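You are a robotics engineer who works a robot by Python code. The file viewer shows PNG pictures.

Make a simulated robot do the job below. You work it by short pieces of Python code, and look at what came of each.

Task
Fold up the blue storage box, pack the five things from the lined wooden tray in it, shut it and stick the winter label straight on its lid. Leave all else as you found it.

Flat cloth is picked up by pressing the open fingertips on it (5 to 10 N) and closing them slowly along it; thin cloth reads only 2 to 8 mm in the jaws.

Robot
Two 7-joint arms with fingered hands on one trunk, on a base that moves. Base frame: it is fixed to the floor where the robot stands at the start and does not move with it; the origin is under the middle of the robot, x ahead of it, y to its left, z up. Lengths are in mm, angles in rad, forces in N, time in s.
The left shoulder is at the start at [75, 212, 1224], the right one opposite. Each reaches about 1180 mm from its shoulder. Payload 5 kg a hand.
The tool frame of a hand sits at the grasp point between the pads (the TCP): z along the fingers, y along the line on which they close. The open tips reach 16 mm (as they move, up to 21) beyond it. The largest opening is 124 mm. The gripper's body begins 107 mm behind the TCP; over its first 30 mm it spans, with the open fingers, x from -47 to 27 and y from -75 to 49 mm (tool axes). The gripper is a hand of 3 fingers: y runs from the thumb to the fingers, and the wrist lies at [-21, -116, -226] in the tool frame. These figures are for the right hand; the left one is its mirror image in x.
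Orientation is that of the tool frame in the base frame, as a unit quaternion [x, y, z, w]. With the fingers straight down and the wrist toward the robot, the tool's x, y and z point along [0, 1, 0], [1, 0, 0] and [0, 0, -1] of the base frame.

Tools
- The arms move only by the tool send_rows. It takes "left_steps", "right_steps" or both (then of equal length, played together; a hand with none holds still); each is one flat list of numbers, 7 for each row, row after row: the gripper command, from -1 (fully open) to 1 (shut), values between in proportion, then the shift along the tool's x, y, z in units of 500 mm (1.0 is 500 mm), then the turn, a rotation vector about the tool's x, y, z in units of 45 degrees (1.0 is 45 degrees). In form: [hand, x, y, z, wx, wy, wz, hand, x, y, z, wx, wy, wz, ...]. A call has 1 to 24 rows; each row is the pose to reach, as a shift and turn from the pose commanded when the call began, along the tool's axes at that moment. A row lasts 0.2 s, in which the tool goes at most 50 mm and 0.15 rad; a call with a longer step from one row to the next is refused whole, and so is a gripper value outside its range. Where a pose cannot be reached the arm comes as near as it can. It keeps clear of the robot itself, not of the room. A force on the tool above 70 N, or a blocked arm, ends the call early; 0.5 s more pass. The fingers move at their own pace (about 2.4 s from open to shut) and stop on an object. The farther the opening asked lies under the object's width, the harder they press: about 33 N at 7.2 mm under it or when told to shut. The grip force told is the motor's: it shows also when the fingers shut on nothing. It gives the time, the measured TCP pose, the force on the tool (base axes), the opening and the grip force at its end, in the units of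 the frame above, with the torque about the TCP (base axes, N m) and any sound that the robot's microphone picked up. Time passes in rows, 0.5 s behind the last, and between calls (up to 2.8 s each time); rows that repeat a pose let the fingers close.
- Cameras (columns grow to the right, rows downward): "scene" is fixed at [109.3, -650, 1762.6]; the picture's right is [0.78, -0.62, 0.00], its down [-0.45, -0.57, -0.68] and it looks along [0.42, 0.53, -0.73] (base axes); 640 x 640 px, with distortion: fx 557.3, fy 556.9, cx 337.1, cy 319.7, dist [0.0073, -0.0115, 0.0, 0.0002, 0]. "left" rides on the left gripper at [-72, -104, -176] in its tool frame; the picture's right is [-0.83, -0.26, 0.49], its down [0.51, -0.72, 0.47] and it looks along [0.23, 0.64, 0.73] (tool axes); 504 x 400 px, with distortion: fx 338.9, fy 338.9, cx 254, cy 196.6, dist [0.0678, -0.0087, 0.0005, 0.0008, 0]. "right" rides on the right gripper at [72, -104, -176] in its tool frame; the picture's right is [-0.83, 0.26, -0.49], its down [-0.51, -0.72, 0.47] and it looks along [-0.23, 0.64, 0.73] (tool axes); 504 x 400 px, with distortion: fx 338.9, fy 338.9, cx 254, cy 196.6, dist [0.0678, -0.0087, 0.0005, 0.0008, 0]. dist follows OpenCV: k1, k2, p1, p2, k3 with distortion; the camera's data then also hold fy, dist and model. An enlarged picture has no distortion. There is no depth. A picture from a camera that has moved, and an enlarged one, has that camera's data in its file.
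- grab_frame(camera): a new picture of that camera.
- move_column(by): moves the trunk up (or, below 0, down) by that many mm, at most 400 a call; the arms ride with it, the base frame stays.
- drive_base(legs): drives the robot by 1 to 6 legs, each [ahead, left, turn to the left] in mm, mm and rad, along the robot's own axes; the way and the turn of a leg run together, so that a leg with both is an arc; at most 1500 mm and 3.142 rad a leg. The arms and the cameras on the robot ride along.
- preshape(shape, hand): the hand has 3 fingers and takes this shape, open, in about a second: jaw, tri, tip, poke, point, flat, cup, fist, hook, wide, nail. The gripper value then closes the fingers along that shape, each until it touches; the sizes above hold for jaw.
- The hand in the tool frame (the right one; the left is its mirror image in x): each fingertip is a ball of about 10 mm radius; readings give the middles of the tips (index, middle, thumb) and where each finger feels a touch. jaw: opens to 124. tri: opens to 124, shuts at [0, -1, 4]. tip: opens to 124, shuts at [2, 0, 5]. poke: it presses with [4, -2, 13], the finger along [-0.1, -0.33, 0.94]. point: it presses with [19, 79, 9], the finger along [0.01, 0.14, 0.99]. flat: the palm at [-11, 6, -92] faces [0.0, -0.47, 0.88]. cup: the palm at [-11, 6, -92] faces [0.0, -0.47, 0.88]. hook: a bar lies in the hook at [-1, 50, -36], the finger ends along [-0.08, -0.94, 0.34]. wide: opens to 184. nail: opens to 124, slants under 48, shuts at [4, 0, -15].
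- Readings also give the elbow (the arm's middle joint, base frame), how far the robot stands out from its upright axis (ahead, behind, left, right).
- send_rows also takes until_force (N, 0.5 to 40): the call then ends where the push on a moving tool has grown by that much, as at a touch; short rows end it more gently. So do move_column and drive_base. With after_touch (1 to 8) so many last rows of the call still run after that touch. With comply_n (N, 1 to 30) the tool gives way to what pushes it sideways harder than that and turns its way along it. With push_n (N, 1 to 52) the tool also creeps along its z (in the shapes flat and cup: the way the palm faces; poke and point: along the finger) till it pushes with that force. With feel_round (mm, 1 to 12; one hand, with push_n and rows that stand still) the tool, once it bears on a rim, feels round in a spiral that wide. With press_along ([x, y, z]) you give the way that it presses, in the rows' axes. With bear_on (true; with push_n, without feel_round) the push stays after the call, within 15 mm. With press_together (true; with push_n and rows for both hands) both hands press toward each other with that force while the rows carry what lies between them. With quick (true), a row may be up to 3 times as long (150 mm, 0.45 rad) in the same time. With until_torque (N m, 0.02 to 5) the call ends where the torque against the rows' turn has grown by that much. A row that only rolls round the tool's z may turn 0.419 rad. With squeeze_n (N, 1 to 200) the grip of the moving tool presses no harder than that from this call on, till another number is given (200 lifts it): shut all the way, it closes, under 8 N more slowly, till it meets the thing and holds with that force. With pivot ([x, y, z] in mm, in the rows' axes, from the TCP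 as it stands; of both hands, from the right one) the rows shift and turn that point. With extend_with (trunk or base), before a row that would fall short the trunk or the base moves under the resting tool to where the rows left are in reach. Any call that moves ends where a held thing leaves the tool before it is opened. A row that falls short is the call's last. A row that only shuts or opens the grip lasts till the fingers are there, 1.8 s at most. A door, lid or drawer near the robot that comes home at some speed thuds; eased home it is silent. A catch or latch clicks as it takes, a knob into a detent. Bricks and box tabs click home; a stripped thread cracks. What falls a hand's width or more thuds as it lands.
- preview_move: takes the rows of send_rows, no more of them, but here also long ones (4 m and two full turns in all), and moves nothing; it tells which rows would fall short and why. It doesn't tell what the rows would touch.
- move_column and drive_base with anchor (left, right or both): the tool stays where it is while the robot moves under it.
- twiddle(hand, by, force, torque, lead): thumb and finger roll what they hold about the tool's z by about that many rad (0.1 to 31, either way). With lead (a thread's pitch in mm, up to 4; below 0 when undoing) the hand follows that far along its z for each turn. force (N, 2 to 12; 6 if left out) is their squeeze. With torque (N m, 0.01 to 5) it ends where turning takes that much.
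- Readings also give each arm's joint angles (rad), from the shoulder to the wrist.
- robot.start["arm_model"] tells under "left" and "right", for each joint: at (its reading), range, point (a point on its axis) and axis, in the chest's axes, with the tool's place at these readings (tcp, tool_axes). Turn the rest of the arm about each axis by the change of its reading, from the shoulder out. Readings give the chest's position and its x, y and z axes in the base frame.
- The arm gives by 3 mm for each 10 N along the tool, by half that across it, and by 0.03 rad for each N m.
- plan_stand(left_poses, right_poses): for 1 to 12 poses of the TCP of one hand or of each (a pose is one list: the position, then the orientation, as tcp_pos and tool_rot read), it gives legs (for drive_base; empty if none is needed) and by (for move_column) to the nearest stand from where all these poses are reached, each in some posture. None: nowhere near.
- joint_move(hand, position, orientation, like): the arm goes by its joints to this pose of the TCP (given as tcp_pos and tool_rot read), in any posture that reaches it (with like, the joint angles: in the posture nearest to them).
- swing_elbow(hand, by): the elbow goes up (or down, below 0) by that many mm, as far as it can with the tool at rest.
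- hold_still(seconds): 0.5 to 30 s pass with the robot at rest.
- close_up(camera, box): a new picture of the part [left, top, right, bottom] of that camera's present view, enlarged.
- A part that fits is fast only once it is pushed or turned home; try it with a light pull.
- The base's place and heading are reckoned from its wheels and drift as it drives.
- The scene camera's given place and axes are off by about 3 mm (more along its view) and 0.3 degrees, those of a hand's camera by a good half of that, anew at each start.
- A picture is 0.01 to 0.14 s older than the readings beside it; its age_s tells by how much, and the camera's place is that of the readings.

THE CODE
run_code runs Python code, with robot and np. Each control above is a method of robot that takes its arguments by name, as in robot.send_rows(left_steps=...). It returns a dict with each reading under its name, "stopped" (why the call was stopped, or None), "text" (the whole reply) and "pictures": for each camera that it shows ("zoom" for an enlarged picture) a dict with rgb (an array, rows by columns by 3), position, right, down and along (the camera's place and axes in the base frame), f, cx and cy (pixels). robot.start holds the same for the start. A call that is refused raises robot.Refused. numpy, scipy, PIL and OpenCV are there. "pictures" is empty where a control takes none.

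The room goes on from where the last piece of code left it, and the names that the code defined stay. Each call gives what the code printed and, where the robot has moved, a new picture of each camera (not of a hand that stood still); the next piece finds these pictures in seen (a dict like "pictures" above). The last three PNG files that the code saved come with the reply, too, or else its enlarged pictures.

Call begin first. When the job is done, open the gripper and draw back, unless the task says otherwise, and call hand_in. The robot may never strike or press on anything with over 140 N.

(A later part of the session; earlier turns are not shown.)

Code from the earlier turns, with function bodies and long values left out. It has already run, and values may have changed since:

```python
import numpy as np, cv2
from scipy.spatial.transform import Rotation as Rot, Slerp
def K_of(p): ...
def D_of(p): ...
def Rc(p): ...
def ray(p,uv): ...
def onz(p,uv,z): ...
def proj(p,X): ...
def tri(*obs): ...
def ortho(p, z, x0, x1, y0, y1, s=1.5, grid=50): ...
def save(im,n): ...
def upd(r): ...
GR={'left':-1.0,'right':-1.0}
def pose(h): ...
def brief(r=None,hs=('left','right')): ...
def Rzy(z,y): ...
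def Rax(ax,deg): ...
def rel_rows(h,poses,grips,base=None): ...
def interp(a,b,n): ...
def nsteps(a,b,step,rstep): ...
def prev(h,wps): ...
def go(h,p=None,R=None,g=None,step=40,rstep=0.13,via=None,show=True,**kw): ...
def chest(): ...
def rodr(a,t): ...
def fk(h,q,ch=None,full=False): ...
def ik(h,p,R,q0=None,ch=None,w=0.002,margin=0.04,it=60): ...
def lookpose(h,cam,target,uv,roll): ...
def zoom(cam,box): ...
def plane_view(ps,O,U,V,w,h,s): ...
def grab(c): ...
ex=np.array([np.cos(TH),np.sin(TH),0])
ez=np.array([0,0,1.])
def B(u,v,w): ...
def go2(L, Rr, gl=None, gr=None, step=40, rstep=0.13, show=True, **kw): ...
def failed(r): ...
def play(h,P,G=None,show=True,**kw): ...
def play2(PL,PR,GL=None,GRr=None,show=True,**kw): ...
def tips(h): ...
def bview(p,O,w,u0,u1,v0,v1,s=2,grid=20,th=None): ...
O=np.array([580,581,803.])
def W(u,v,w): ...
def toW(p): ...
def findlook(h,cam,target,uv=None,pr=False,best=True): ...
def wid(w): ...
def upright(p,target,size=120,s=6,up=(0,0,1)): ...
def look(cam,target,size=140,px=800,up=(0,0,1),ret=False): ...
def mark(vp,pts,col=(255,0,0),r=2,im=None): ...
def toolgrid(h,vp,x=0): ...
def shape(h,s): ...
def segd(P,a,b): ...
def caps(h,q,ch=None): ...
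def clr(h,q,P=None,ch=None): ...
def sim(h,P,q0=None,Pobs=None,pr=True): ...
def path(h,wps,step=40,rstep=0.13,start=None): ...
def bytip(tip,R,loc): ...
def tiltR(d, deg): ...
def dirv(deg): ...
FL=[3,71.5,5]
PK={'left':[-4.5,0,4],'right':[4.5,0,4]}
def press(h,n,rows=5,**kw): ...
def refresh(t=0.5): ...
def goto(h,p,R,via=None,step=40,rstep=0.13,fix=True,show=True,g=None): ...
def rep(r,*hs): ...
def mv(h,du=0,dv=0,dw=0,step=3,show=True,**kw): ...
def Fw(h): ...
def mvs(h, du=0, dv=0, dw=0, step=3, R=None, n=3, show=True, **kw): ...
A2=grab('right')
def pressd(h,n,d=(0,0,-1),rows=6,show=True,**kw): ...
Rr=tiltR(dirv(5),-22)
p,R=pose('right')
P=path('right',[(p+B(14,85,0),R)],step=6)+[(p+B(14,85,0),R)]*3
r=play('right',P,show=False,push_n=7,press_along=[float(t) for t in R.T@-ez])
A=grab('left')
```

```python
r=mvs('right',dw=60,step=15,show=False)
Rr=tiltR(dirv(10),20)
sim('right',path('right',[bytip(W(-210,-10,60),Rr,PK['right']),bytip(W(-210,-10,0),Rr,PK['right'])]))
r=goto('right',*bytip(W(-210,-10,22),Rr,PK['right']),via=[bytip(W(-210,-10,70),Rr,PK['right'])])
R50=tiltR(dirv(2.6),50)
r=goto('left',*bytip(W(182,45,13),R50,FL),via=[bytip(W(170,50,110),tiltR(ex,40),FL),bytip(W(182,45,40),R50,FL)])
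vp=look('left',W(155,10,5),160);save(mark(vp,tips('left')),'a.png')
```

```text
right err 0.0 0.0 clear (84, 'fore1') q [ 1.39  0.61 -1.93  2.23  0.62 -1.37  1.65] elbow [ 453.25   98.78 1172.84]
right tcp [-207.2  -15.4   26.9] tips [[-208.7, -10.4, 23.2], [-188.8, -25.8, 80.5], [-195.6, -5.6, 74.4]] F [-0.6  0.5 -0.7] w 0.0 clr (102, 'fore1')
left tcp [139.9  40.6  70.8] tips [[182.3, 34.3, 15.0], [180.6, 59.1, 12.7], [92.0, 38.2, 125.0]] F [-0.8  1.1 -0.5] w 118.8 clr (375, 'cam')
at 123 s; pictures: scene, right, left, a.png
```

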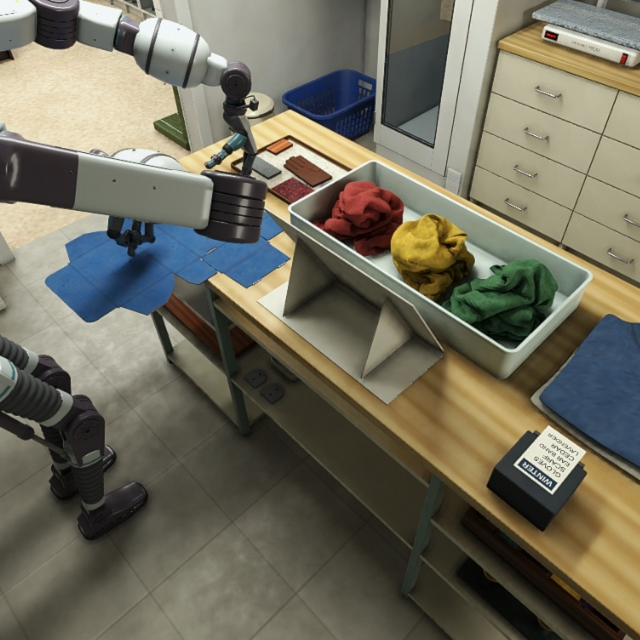

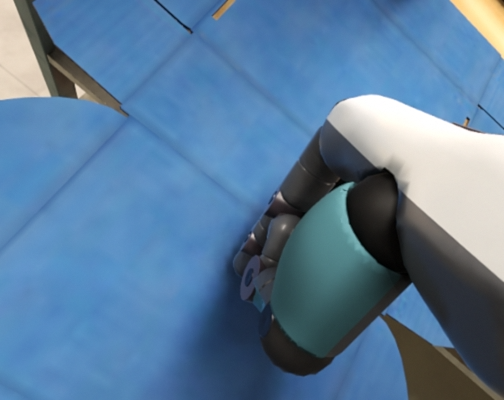

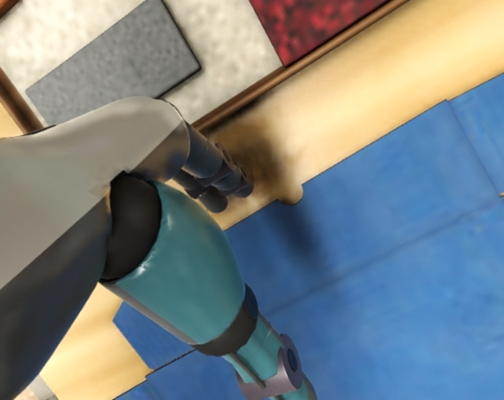

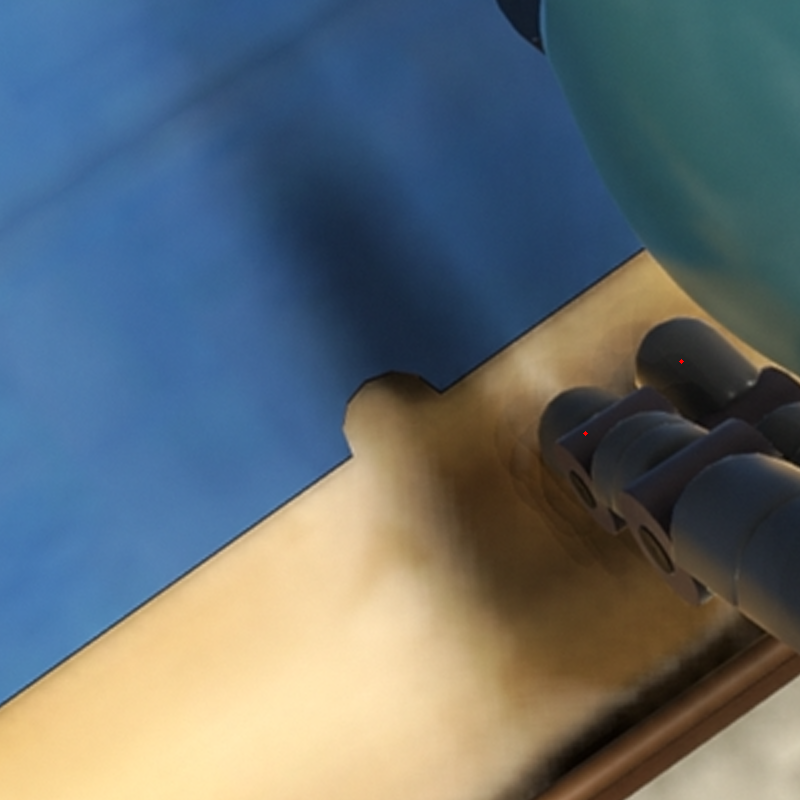

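```python
L0=grab('left');SC0=zoom('scene',[190,180,300,290])
r=mvs('right',dw=-25,step=3)
L1=grab('left');SC1=zoom('scene',[190,180,300,290])
save(np.hstack([SC0['rgb'],SC1['rgb']]),'a.png')
```

```text
> right_touch: [[9.5, 6.2, 15.5], -, -]
right tcp [-208.5  -16.6    2.7] tips [[-209.0, -11.3, -0.9], [-190.1, -26.9, 56.3], [-197.4, -6.0, 51.7]] F [-0.5  0.3  0.5] w 0.0 clr (97, 'fore1')
at 126 s; pictures: scene, right, a.png
```

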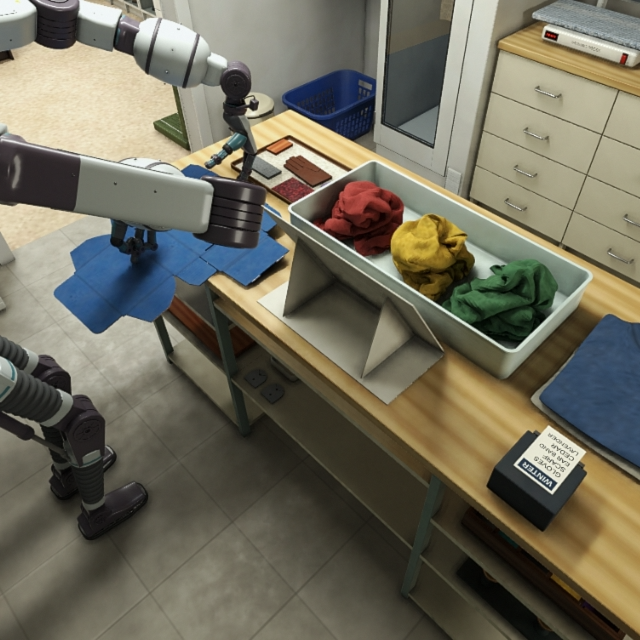

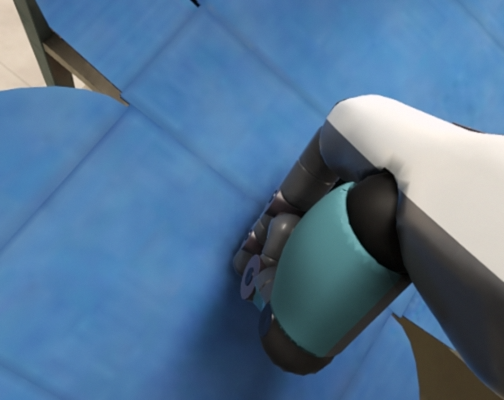

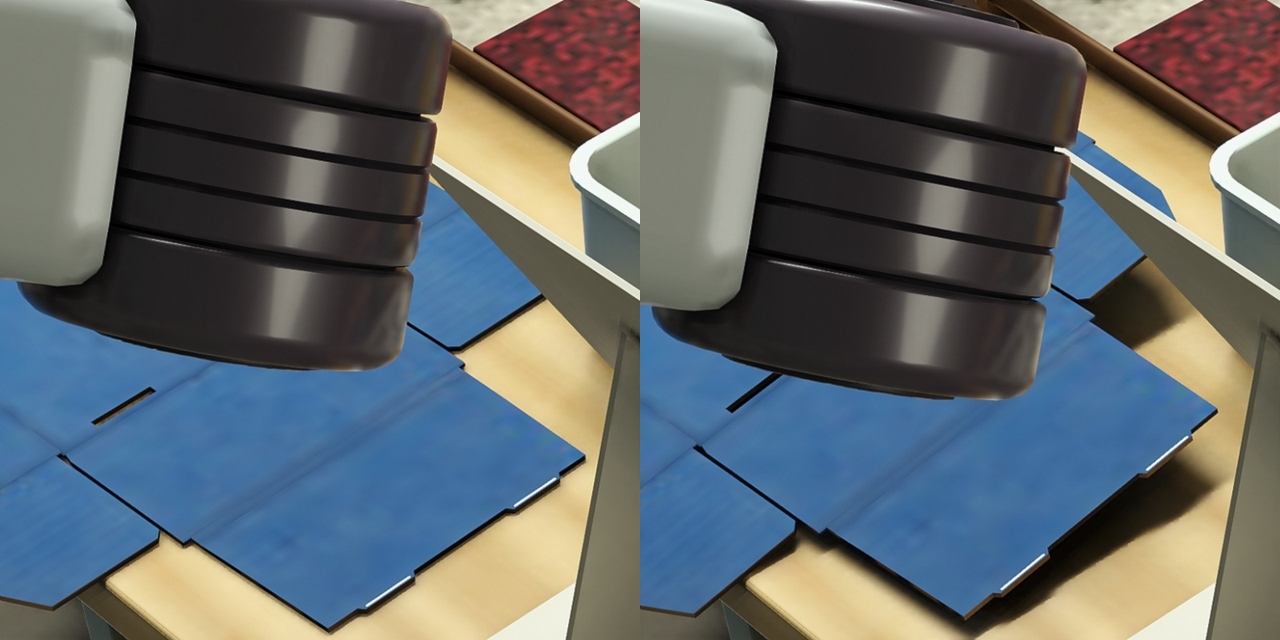

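```python
L1=grab('left');save(cv2.resize(L1['rgb'],None,fx=2,fy=2,interpolation=cv2.INTER_CUBIC),'a.png')
X0=onz(SC0,(584,458),803);print(toW(X0))
o,d=ray(SC1,(1216-640,411))
for z in(820,825,830,835,840): print(z,toW(onz(SC1,(1216-640,411),z)))
```

```text
[  88.51 -296.73    3.  ]
820 [  94.97 -285.65   20.  ]
825 [  91.23 -290.33   25.  ]
830 [  87.5  -295.02   30.  ]
835 [  83.77 -299.7    35.  ]
840 [  80.03 -304.39   40.  ]
at 126 s; pictures: a.png
```

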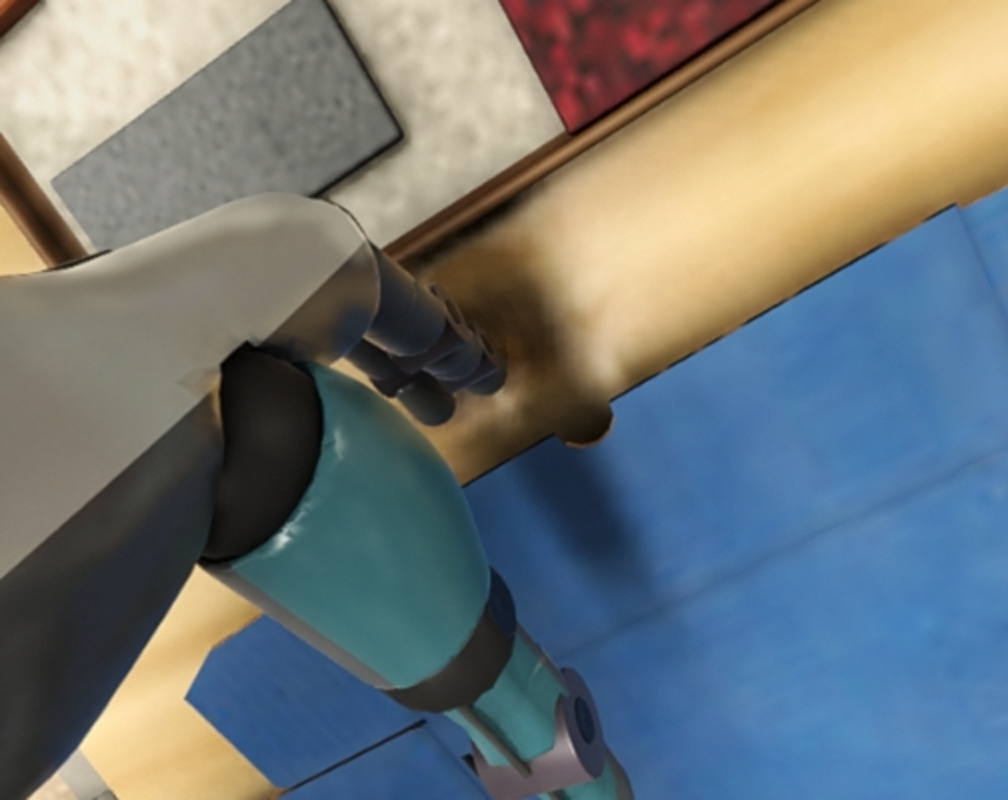

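```python
r=mvs('right',dw=-2,step=2)
r=mvs('left',du=-41,step=5)
save(grab('left')['rgb'],'a.png')
r=mvs('right',dw=40,step=4)
save(grab('left')['rgb'],'b.png')
```

```text
> right_touch: [[7.4, 6.0, 15.8], -, -]
right tcp [-209.3  -16.4   -0.1] tips [[-209.9, -12.8, -4.5], [-190.8, -26.6, 53.5], [-197.2, -5.6, 48.2]] F [0.8 0.3 0.2] w 0.0 clr (98, 'fore1')
left tcp [98.  43.6 70. ] tips [[140.3, 37.3, 14.2], [138.6, 62.1, 11.8], [50.2, 41.2, 124.2]] F [ 0.4  1.  -0.5] w 118.8 clr (359, 'cam')
right tcp [-209.2  -14.1   38.7] tips [[-211.4, -9.1, 35.3], [-190.8, -24.4, 92.3], [-197.2, -3.4, 87.0]] F [ 0.9 -0.  -0.4] w 0.0 clr (103, 'fore1')
at 132 s; pictures: scene, right, left, a.png, b.png
```

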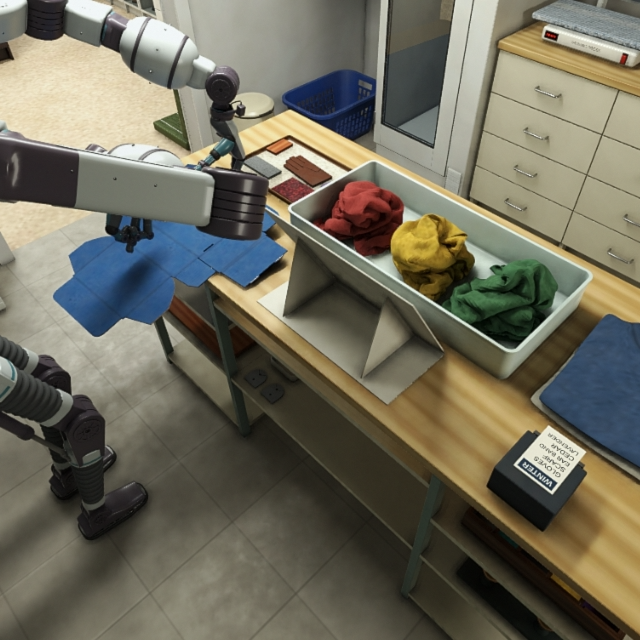

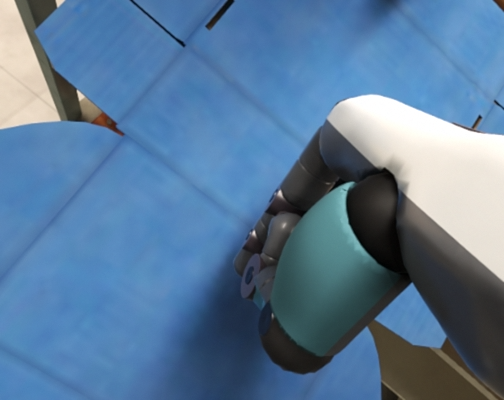

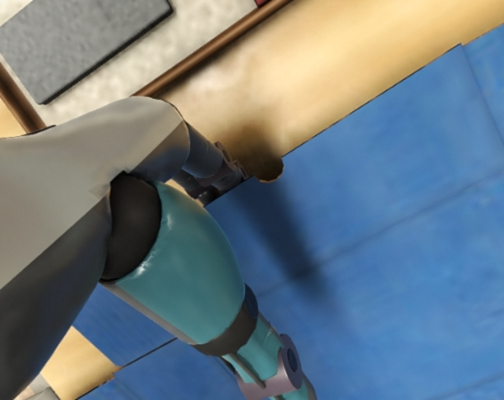

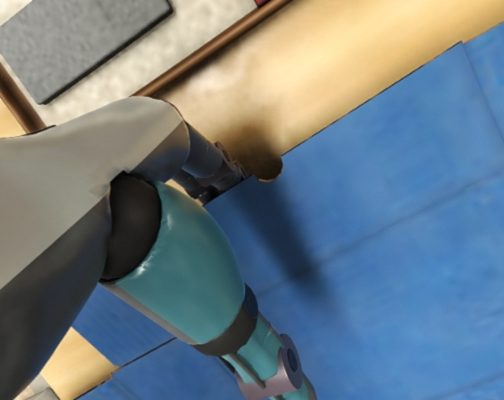

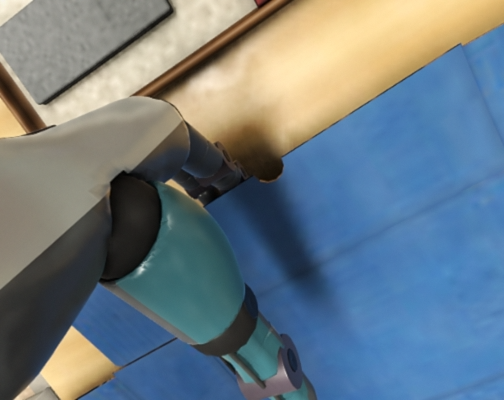

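```python
Rr=tiltR(dirv(5),0)
r=goto('right',*bytip(W(0,-70,36),Rr,PK['right']),via=[bytip(W(-150,-50,75),Rr,PK['right']),bytip(W(0,-70,70),Rr,PK['right'])])
r=go('right',*bytip(W(0,-70,15),Rr,PK['right']),step=3,show=False);rep(r,'right','left')
r=pressd('right',16,bear_on=True,rows=8);rep(r,'left')
save(grab('left')['rgb'],'a.png')
```

```text
right tcp [  0.5 -75.1  39.4] tips [[1.5, -69.8, 35.3], [-1.5, -89.0, 95.2], [-4.1, -67.4, 89.5]] F [-0.1 -0.1  0.6] w 0.0 clr (52, 'fore2')
  > left_touch: [[-9.1, 60.9, 0.5], -, -]
  > right_touch: [[9.3, 1.3, 13.5], -, -]
right tcp [  1.1 -74.7  21.4] tips [[-1.4, -69.1, 18.7], [-1.0, -88.6, 77.3], [-3.4, -66.9, 71.5]] F [-1.  -0.9  4.2] w 0.0 clr (49, 'fore2')
left tcp [98.2 44.1 69.6] tips [[140.5, 37.8, 13.7], [138.8, 62.7, 11.4], [50.5, 41.7, 123.9]] F [ 0.8  1.3 -1.6] w 118.7 clr (361, 'cam')
  > left_touch: [[-8.7, 63.9, 8.5], -, -]
  > right_touch: [[11.4, -4.1, 12.0], -, -]
right tcp [  2.1 -73.6  14.6] tips [[-5.5, -67.7, 13.3], [-0.4, -87.5, 70.4], [-3.8, -64.7, 64.8]] F [-0.4 -0.5 11.9] w 0.0 clr (47, 'fore2')
  > left_touch: [[-8.7, 63.9, 8.5], -, -]
  > right_touch: [[11.4, -4.1, 12.0], -, -]
left tcp [97.7 43.8 69.9] tips [[140.6, 36.9, 12.7], [139.6, 61.8, 12.0], [49.9, 41.4, 124.2]] F [ 1.9  0.2 -1.6] w 118.8 clr (360, 'cam')
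at 139 s; pictures: scene, right, a.png
```

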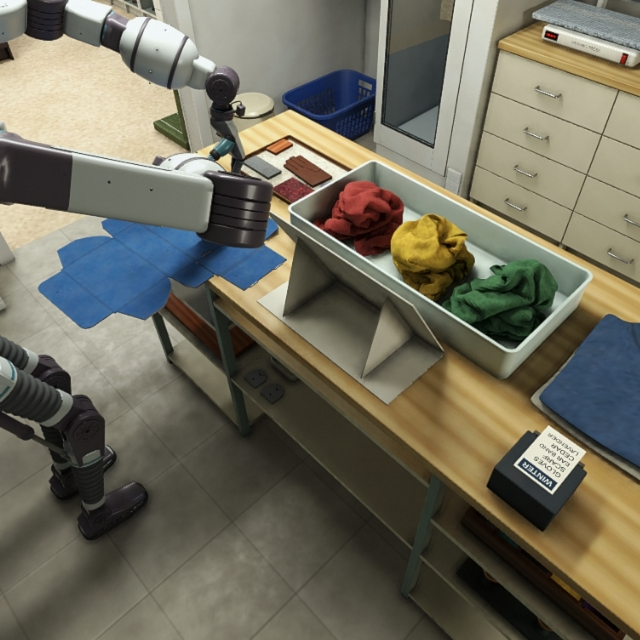

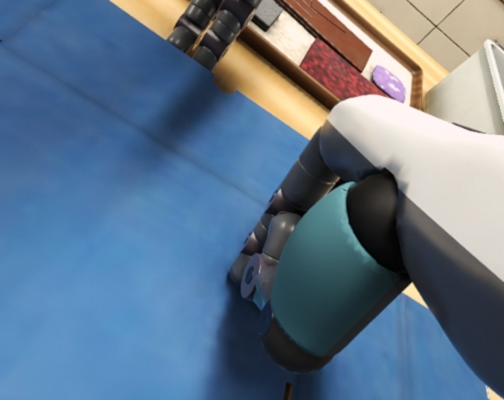

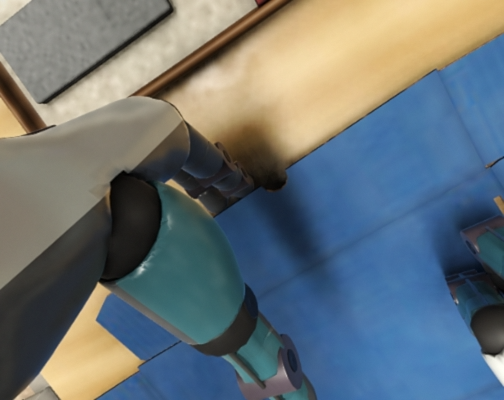

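```python
A=grab('left');save(bview(A,O,802.5,-100,200,-200,150,2.8),'a.png')
A2=grab('right');save(bview(A2,O,802.5,-100,200,-120,230,2.8),'b.png')
```

```text
at 139 s; pictures: a.png, b.png
```

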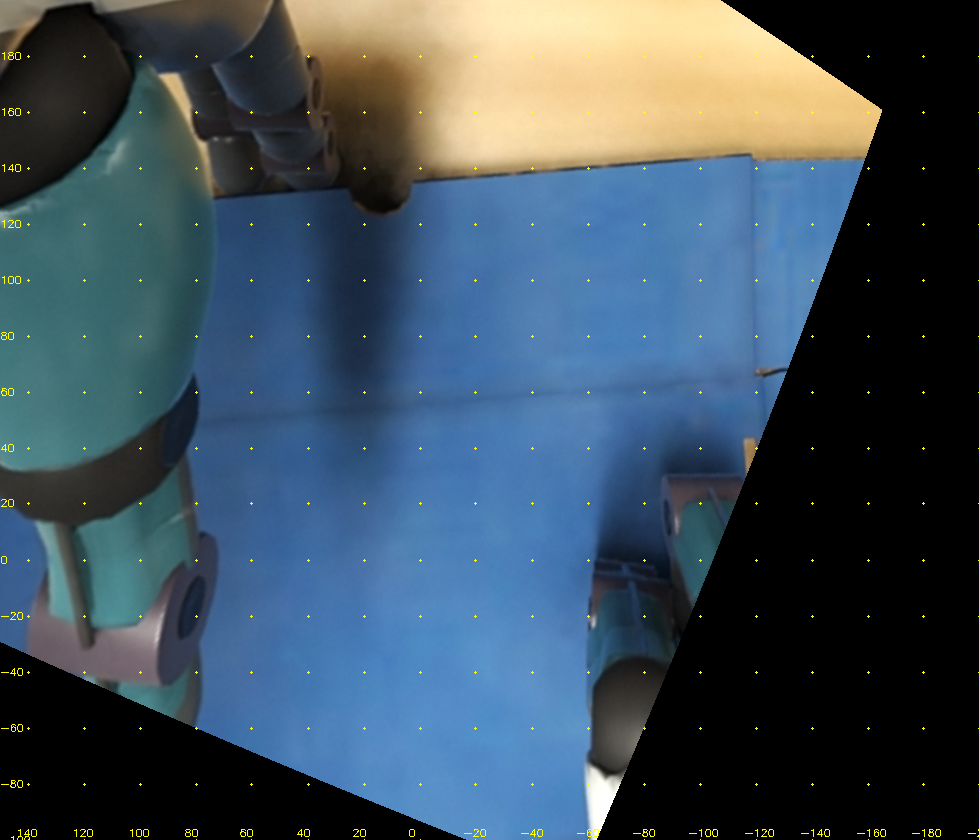

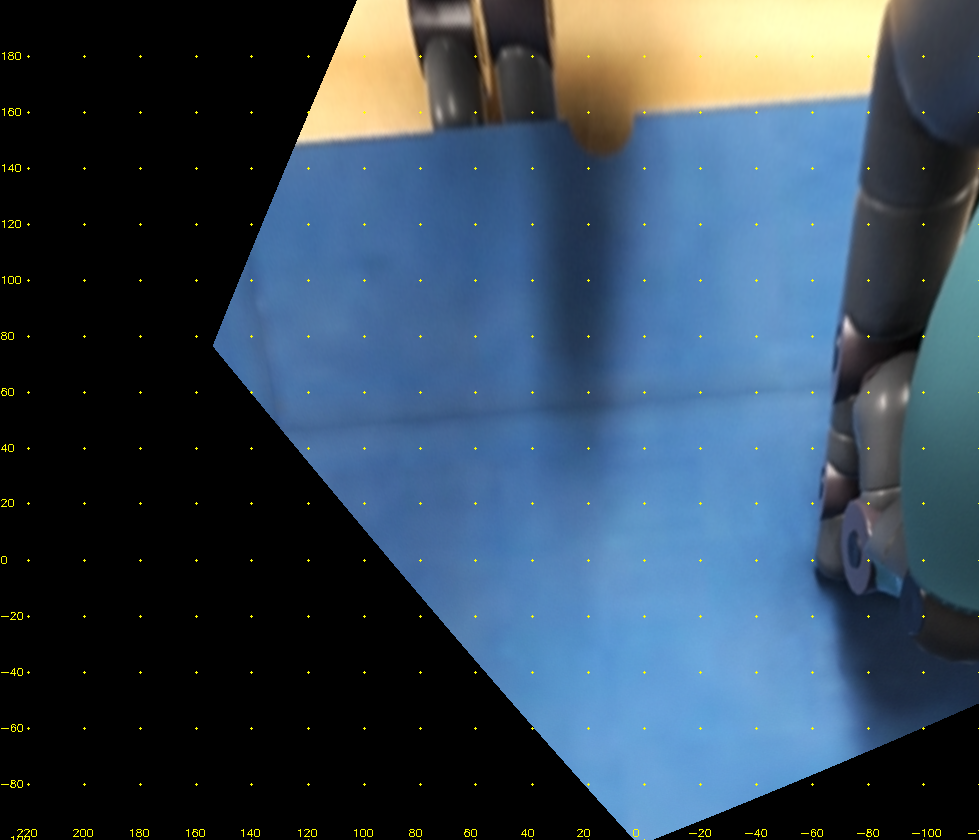

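```python
def arcpts(h,loc,hinge,dirh,keys,step=3.0):
    # keys: (polar angle deg, radius, R, side offset vector)
    P=[];c=None
    for k in keys:
        if c is not None:
            n=int(np.ceil(max(np.hypot(np.radians(k[0]-c[0])*k[1],k[1]-c[1])/step,np.linalg.norm(k[3]-c[3])/step/1.5,Rot.from_matrix(c[2].T@k[2]).magnitude()/0.05,1)))
            rv=Rot.from_matrix(c[2].T@k[2]).as_rotvec()
            for t in np.arange(1,n+1)/n:
                a=np.radians(c[0]+(k[0]-c[0])*t);rr=c[1]+(k[1]-c[1])*t;R=c[2]@Rot.from_rotvec(rv*t).as_matrix()
                P.append(bytip(hinge+c[3]+(k[3]-c[3])*t+rr*(np.cos(a)*dirh+np.sin(a)*ez),R,loc))
        c=k
    return P
Z3=np.zeros(3)
d1=dirv(4.7);s1=dirv(94.7)
p,R=pose('left');tipc=p+R@np.array(FL);HG=W(52,48,1.5);rel=tipc-HG;HG=HG+s1*(rel@s1)
a0=np.degrees(np.arctan2(rel[2],rel@d1));r0=np.hypot(rel[2],rel@d1);print(a0,r0)
P=arcpts('left',FL,HG,d1,[(a0,r0,R,Z3),(20,r0-2.5,R,Z3)],2.5);P+=[P[-1]]*2
r=play('left',P,show=False);rep(r,'left','right')
if 'left_touch' in r['text']:
    P=arcpts('left',FL,HG,d1,[(20,r0-2.5,R,Z3),(32,73,R,Z3)],2.5);P+=[P[-1]]*2
    r=play('left',P,show=False);rep(r,'left','right')
```

```text
6.781387862199301 87.95653391948017
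  > right_touch: [[9.4, -7.2, 10.6], -, -]
left tcp [89.4 41.4 90.2] tips [[131.3, 34.1, 34.2], [131.4, 59.4, 32.3], [41.6, 39.1, 144.4]] F [ 0.1 -0.9 -1. ] w 118.8 clr (359, 'cam')
right tcp [  2.5 -74.7  15.1] tips [[-6.8, -69.8, 15.2], [-0.1, -88.7, 70.9], [-2.8, -66.2, 65.5]] F [ 4.4 -0.1 15.6] w 0.0 clr (44, 'fore2')
at 142 s; pictures: scene, left
```

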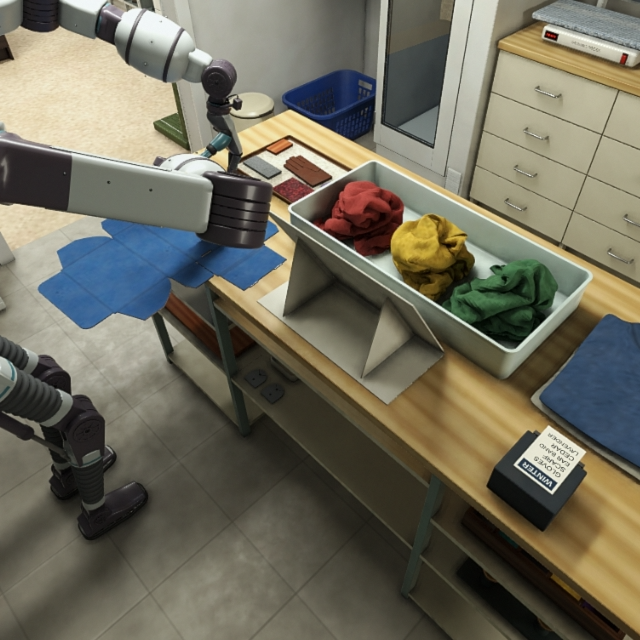

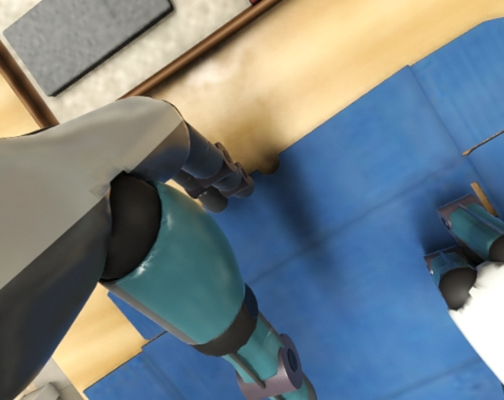

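```python
def gridim(im,step=50,scale=1):
    im=im.copy()
    for x in range(0,im.shape[1],step):
        cv2.line(im,(x,0),(x,6),(255,255,0),1);cv2.putText(im,str(x),(x+2,16),0,0.35,(255,255,0),1)
    for y in range(0,im.shape[0],step):
        cv2.line(im,(0,y),(6,y),(255,255,0),1);cv2.putText(im,str(y),(8,y+4),0,0.35,(255,255,0),1)
    return im
va=look('left',W(135,0,8),100,600);vb=look('right',W(135,0,8),100,600)
save(np.hstack([gridim(va['rgb']),gridim(vb['rgb'])]),'a.png')
```

```text
at 142 s; pictures: a.png
```

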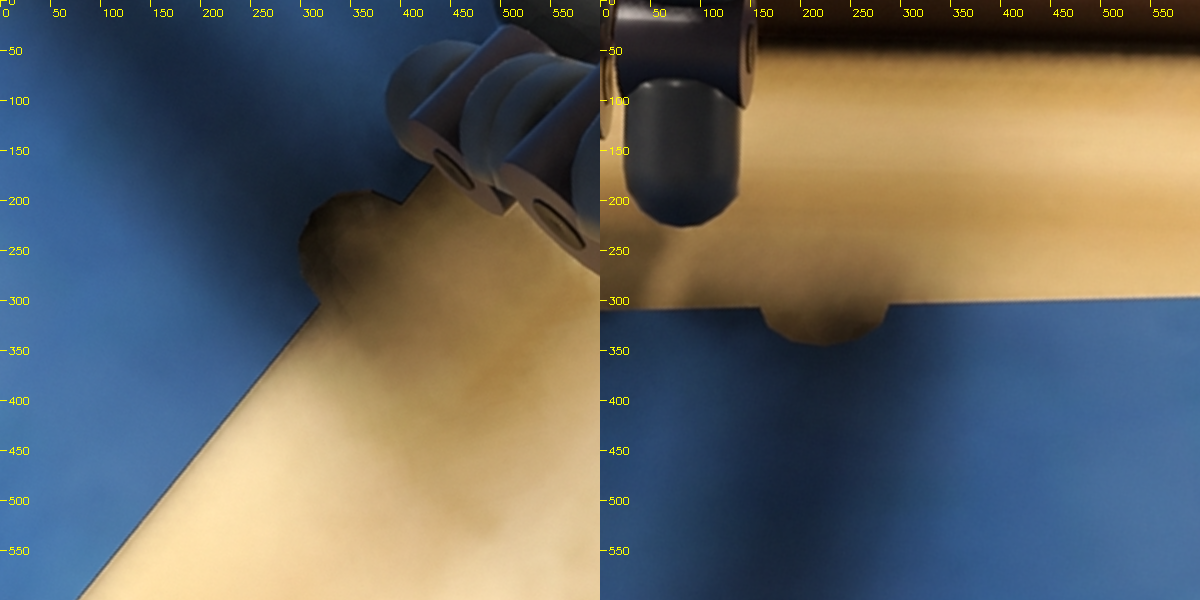

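```python
def T2(*obs):
    X,e=tri(*obs);print(toW(X).round(1),e);return X
T2((va,(401,203)),(vb,(160,307)));T2((va,(319,305)),(vb,(289,303)))
```

```text
[135.6  23.8   5.2] [0.3, 0.3]
[137.7   1.9   5.1] [0.0, 0.0]
at 142 s; pictures: none, as the robot has not moved
```

```python
BP=np.array([-26.7,-0.6,4.7])
def Bx(a,b,w):
    t=np.radians(BP[2]);return W(BP[0]+a*np.cos(t)-b*np.sin(t),BP[1]+a*np.sin(t)+b*np.cos(t),w)
def toB(p):
    q=toW(p);t=np.radians(BP[2]);du=q[...,0]-BP[0];dv=q[...,1]-BP[1]
    return np.stack([du*np.cos(t)+dv*np.sin(t),-du*np.sin(t)+dv*np.cos(t),q[...,2]],-1)
def bd(deg): return dirv(deg+BP[2])
r=mvs('left',du=10,dw=90,step=20,show=False)
shape('left','poke')
Rl=tiltR(dirv(-70),-10)
sim('left',path('left',[bytip(Bx(-100,175,120),Rl,PK['left']),bytip(Bx(-176,178,0),Rl,PK['left'])]))
r=goto('left',*bytip(Bx(-176,178,25),Rl,PK['left']),via=[bytip(Bx(-100,175,130),Rl,PK['left'])])
A=grab('left');save(mark(A,[Bx(-176,178,2),Bx(-159,178,2),Bx(-147,201,2),Bx(-164,125,2)]),'a.png')
```

```text
left err 0.2 0.001 clear (379, 'cam') q [ 1.39  1.24 -2.05  2.22  0.84 -0.19  0.01] elbow [ 114.79 1179.03 1259.68]
  > right_touch: [[10.1, -7.2, 10.8], -, -]
left tcp [-213.5  163.8   28.5] tips [[-217.6, 159.5, 24.8], [-205.6, 181.2, 84.4], [-226.4, 172.0, 76.8]] F [0.3 0.2 0.3] w 0.0 clr (530, 'hand')
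at 151 s; pictures: scene, left, a.png
```

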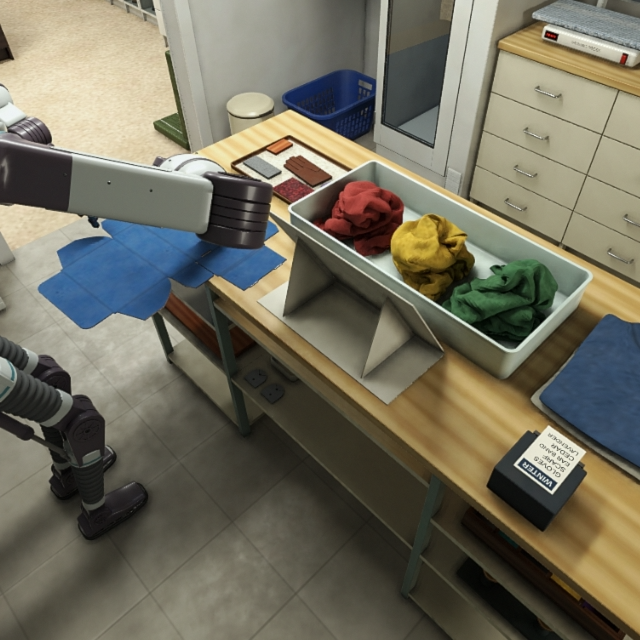

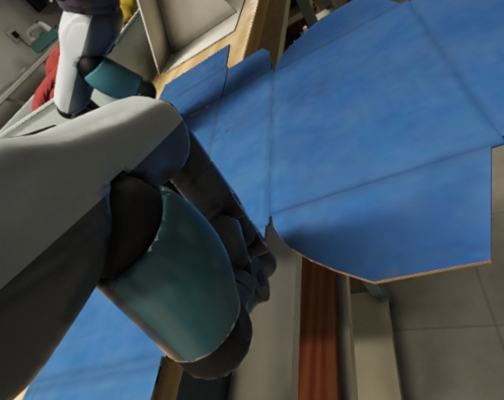

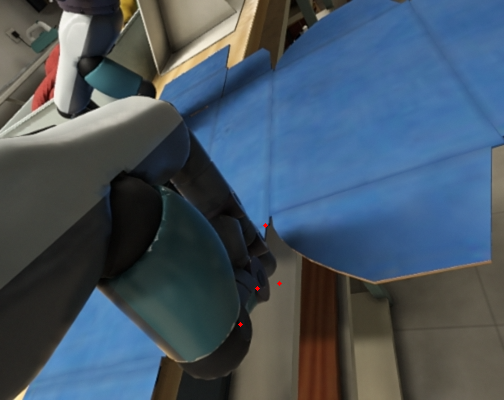

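```python
r=pressd('right',4,bear_on=True,rows=6)
r=mvs('left',dw=-26,step=5)
r=mvs('left',du=32,dv=0,step=3);rep(r,'right')
A2=grab('right');save(bview(A2,O,802.5,-100,200,-120,230,2.8),'b.png')
```

```text
> right_touch: [[9.9, -5.6, 12.4], -, -]
right tcp [  1.3 -73.3  14.6] tips [[-7.0, -67.4, 15.3], [-1.2, -87.1, 70.5], [-4.4, -65.2, 64.1]] F [1.1 0.7 6.1] w 0.0 clr (47, 'fore2')
  > right_touch: [[10.1, -7.6, 11.2], -, -]
left tcp [-213.1  163.1    1.8] tips [[-217.2, 158.9, -1.9], [-205.0, 180.6, 57.6], [-225.9, 171.5, 50.1]] F [-0.1  0.   0.9] w 0.0 clr (535, 'hand')
  > left_touch: [[4.1, 5.5, 3.3], -, -]
  > right_touch: [[9.3, -7.6, 10.6], -, -]
left tcp [-183.4  163.8    1. ] tips [[-186.2, 161.3, -2.7], [-175.5, 181.4, 56.9], [-196.3, 172.1, 49.3]] F [-0.9  0.2 -0.8] w 0.0 clr (526, 'hand')
  > left_touch: [[4.1, 5.5, 3.3], -, -]
  > right_touch: [[9.3, -7.6, 10.6], -, -]
right tcp [  1.6 -74.1  14.6] tips [[-7.7, -68.7, 14.5], [-0.9, -87.8, 70.5], [-3.6, -65.7, 64.2]] F [ 1.  -0.5  5.2] w 0.0 clr (46, 'fore2')
at 157 s; pictures: scene, left, b.png
```

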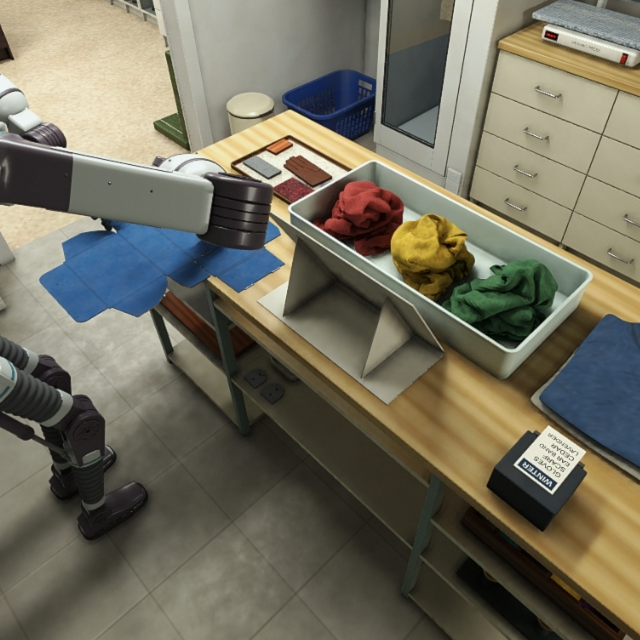

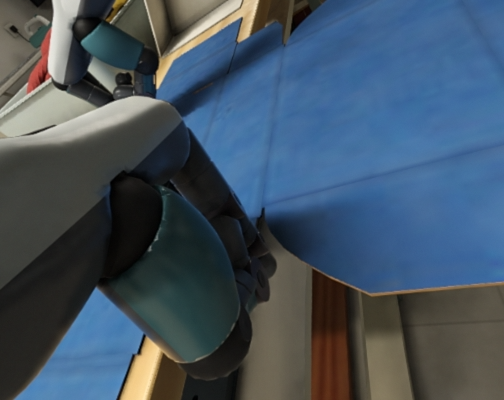

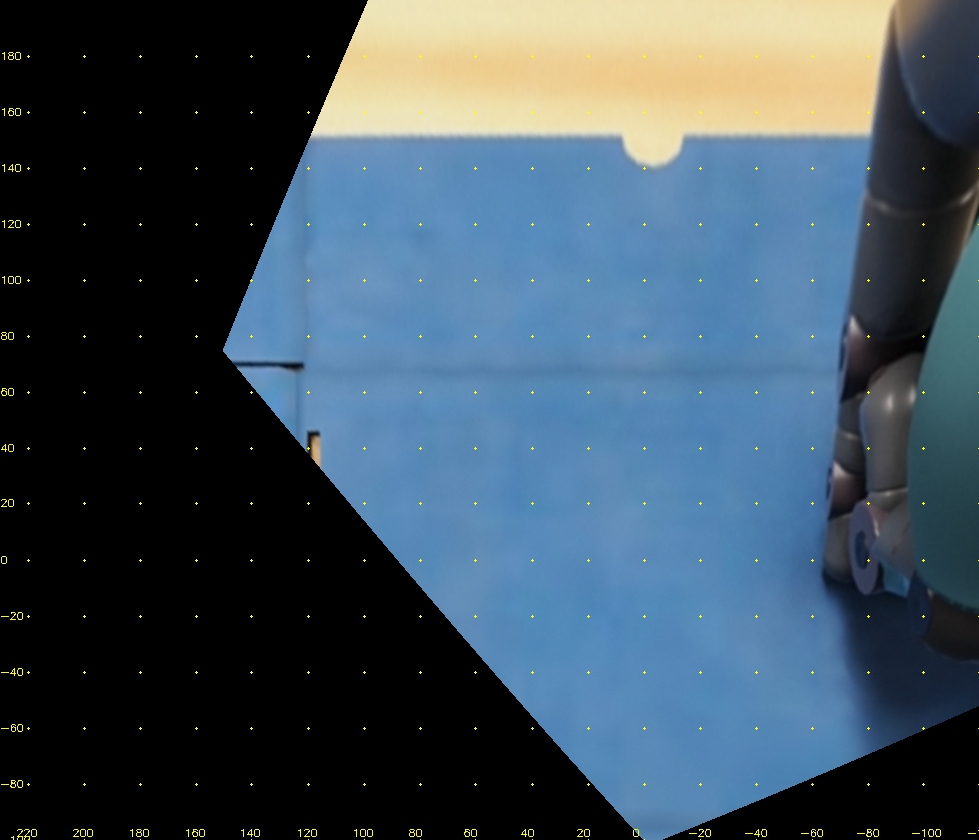

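```python
BP=np.array([-14.5,-3,0.])
r=mvs('right',dw=12,step=3)
A2=grab('right');im=bview(A2,O,802.5,-100,200,-120,230,2);save(im,'b.png')
```

```text
right tcp [  1.7 -74.9  24.9] tips [[2.1, -71.4, 20.5], [-0.8, -88.5, 80.8], [-3.5, -66.4, 74.4]] F [ 0.7  0.6 -0.5] w 0.0 clr (49, 'fore2')
at 159 s; pictures: scene, right, b.png
```

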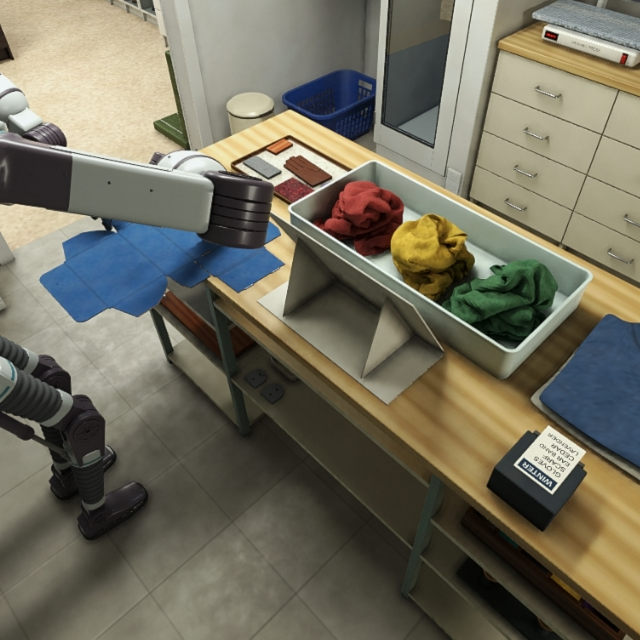

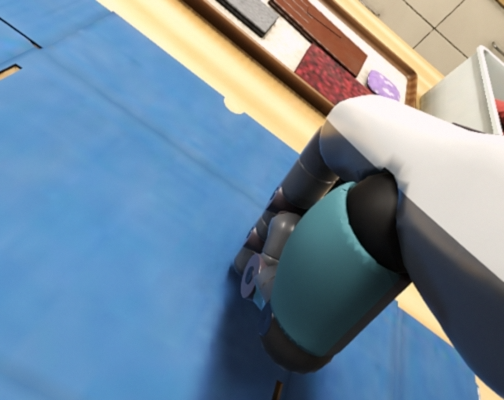

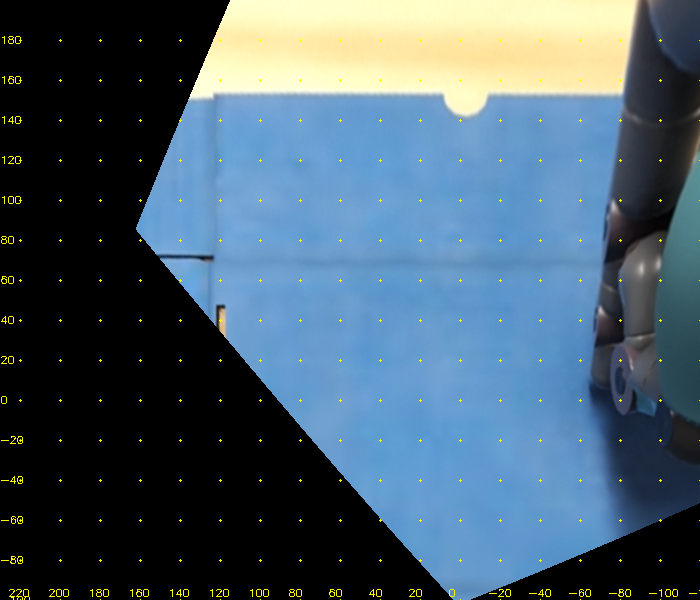

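```python
Rr=tiltR(dirv(50),-10)
sim('right',path('right',[bytip(Bx(-100,-150,90),Rr,PK['right']),bytip(Bx(-176,-178,0),Rr,PK['right'])]))
r=goto('right',*bytip(Bx(-177,-176,30),Rr,PK['right']),via=[bytip(Bx(-60,-75,80),pose('right')[1],PK['right']),bytip(Bx(-150,-150,80),Rr,PK['right'])])
r=mvs('right',dw=-32,step=5)
r=mvs('right',du=7,step=3)
pl,Rl_=pose('left');pr,Rr_=pose('right')
r=go2([(pl+B(14,0,0),Rl_)],[(pr+B(14,0,0),Rr_)],step=2,show=False);refresh();rep(r,'left','right')
r=go2([(pose('left')[0]+B(-4,0,0),Rl_),(pose('left')[0]+B(-4,0,70),Rl_)],[(pose('right')[0]+B(-4,0,0),Rr_),(pose('right')[0]+B(-4,0,70),Rr_)],step=15,show=False)
```

```text
right err 0.0 0.0 clear (60, 'fore2') q [ 1.34  1.25 -2.04  2.27 -0.11 -0.4   1.14] elbow [ 264.05 -121.19 1253.26]
right tcp [-189.4 -181.6   35.4] tips [[-191.2, -178.3, 31.2], [-187.3, -200.3, 89.8], [-204.2, -185.8, 83.5]] F [-0.1 -0.4 -0.1] w 0.0 clr (189, 'wrist')
right tcp [-191.2 -179.7    2.8] tips [[-193.0, -176.4, -1.4], [-189.1, -198.5, 57.2], [-206.0, -184.0, 50.9]] F [-0.4 -0.6  1. ] w 0.0 clr (190, 'fore2')
right tcp [-184.2 -179.4    3.2] tips [[-186.0, -176.1, -1.0], [-182.2, -198.2, 57.6], [-199.0, -183.7, 51.3]] F [-0.4 -0.6 -0.4] w 0.0 clr (184, 'fore2')
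left tcp [-168.3  163.6    2. ] tips [[-172.5, 160.0, -2.3], [-160.4, 181.0, 57.9], [-181.2, 171.8, 50.3]] F [-0.4  0.4 -0.1] w 0.0 clr (520, 'hand')
right tcp [-172.2 -180.5    2.5] tips [[-174.5, -176.0, -1.5], [-170.1, -199.3, 56.9], [-186.9, -184.8, 50.6]] F [-0.5 -0.   0.3] w 0.0 clr (172, 'fore2')
at 171 s; pictures: scene, right, left
```

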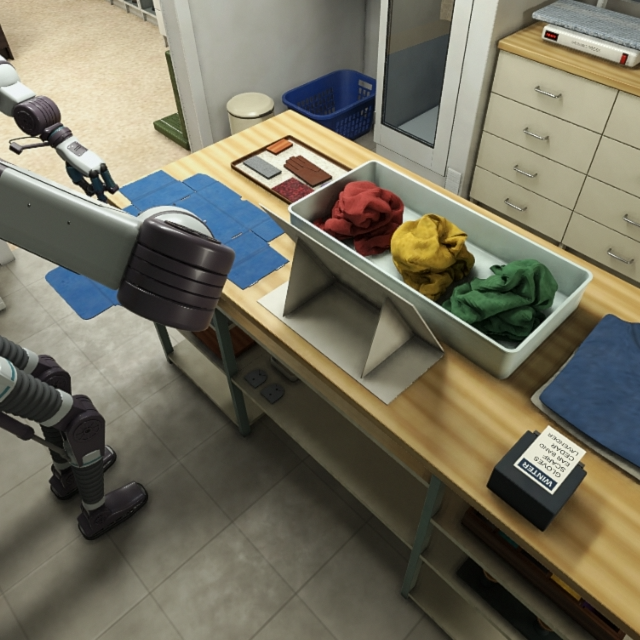

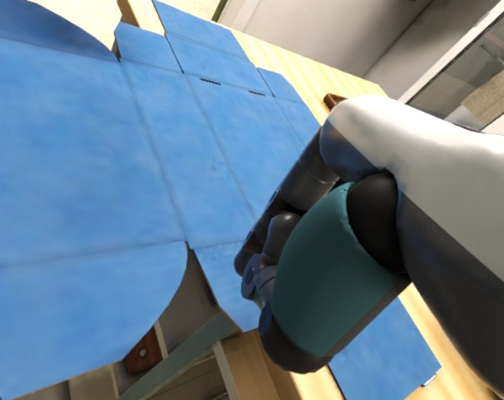

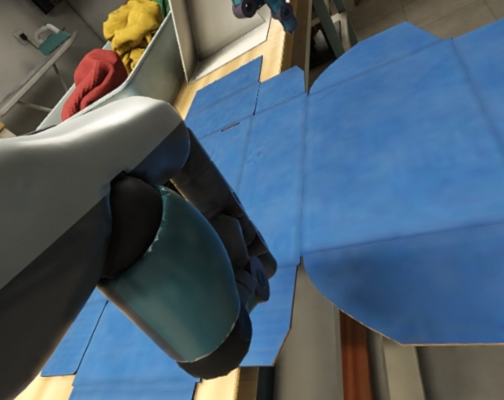

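```python
r=goto('left',W(-30,150,160),tiltR(ex,20),show=False,fix=False)
shape('left','jaw')
R62=tiltR(ex,62)
sim('left',path('left',[bytip(W(150,55,130),tiltR(ex,45),FL),bytip(W(190,50,32),R62,FL)]))
r=goto('left',*bytip(W(190,50,32),R62,FL),via=[bytip(W(150,55,130),tiltR(ex,45),FL),bytip(W(185,50,70),R62,FL)])
Rr=tiltR(dirv(10),10)
r=goto('right',*bytip(W(-210,-10,22),Rr,PK['right']),via=[bytip(W(-210,-10,70),Rr,PK['right'])])
A=grab('left');save(bview(A,O,802.5,-20,260,-200,150,2.8),'a.png')
```

```text
left err 0.2 0.0 clear (384, 'cam') q [ 1.55  0.11 -1.65  0.56  1.72 -1.69  0.44] elbow [ 463.62  793.15 1226.42]
left tcp [160.8  47.2  96.1] tips [[188.1, 38.8, 33.3], [190.3, 63.3, 30.1], [125.8, 47.3, 158.6]] F [ 0.   0.3 -0.2] w 118.1 clr (411, 'cam')
right tcp [-209.2  -13.7   28. ] tips [[-209.5, -9.0, 23.5], [-200.5, -25.8, 83.7], [-206.3, -4.3, 77.6]] F [-0.7  0.3  0.4] w 0.0 clr (117, 'fore1')
at 182 s; pictures: scene, right, left, a.png
```

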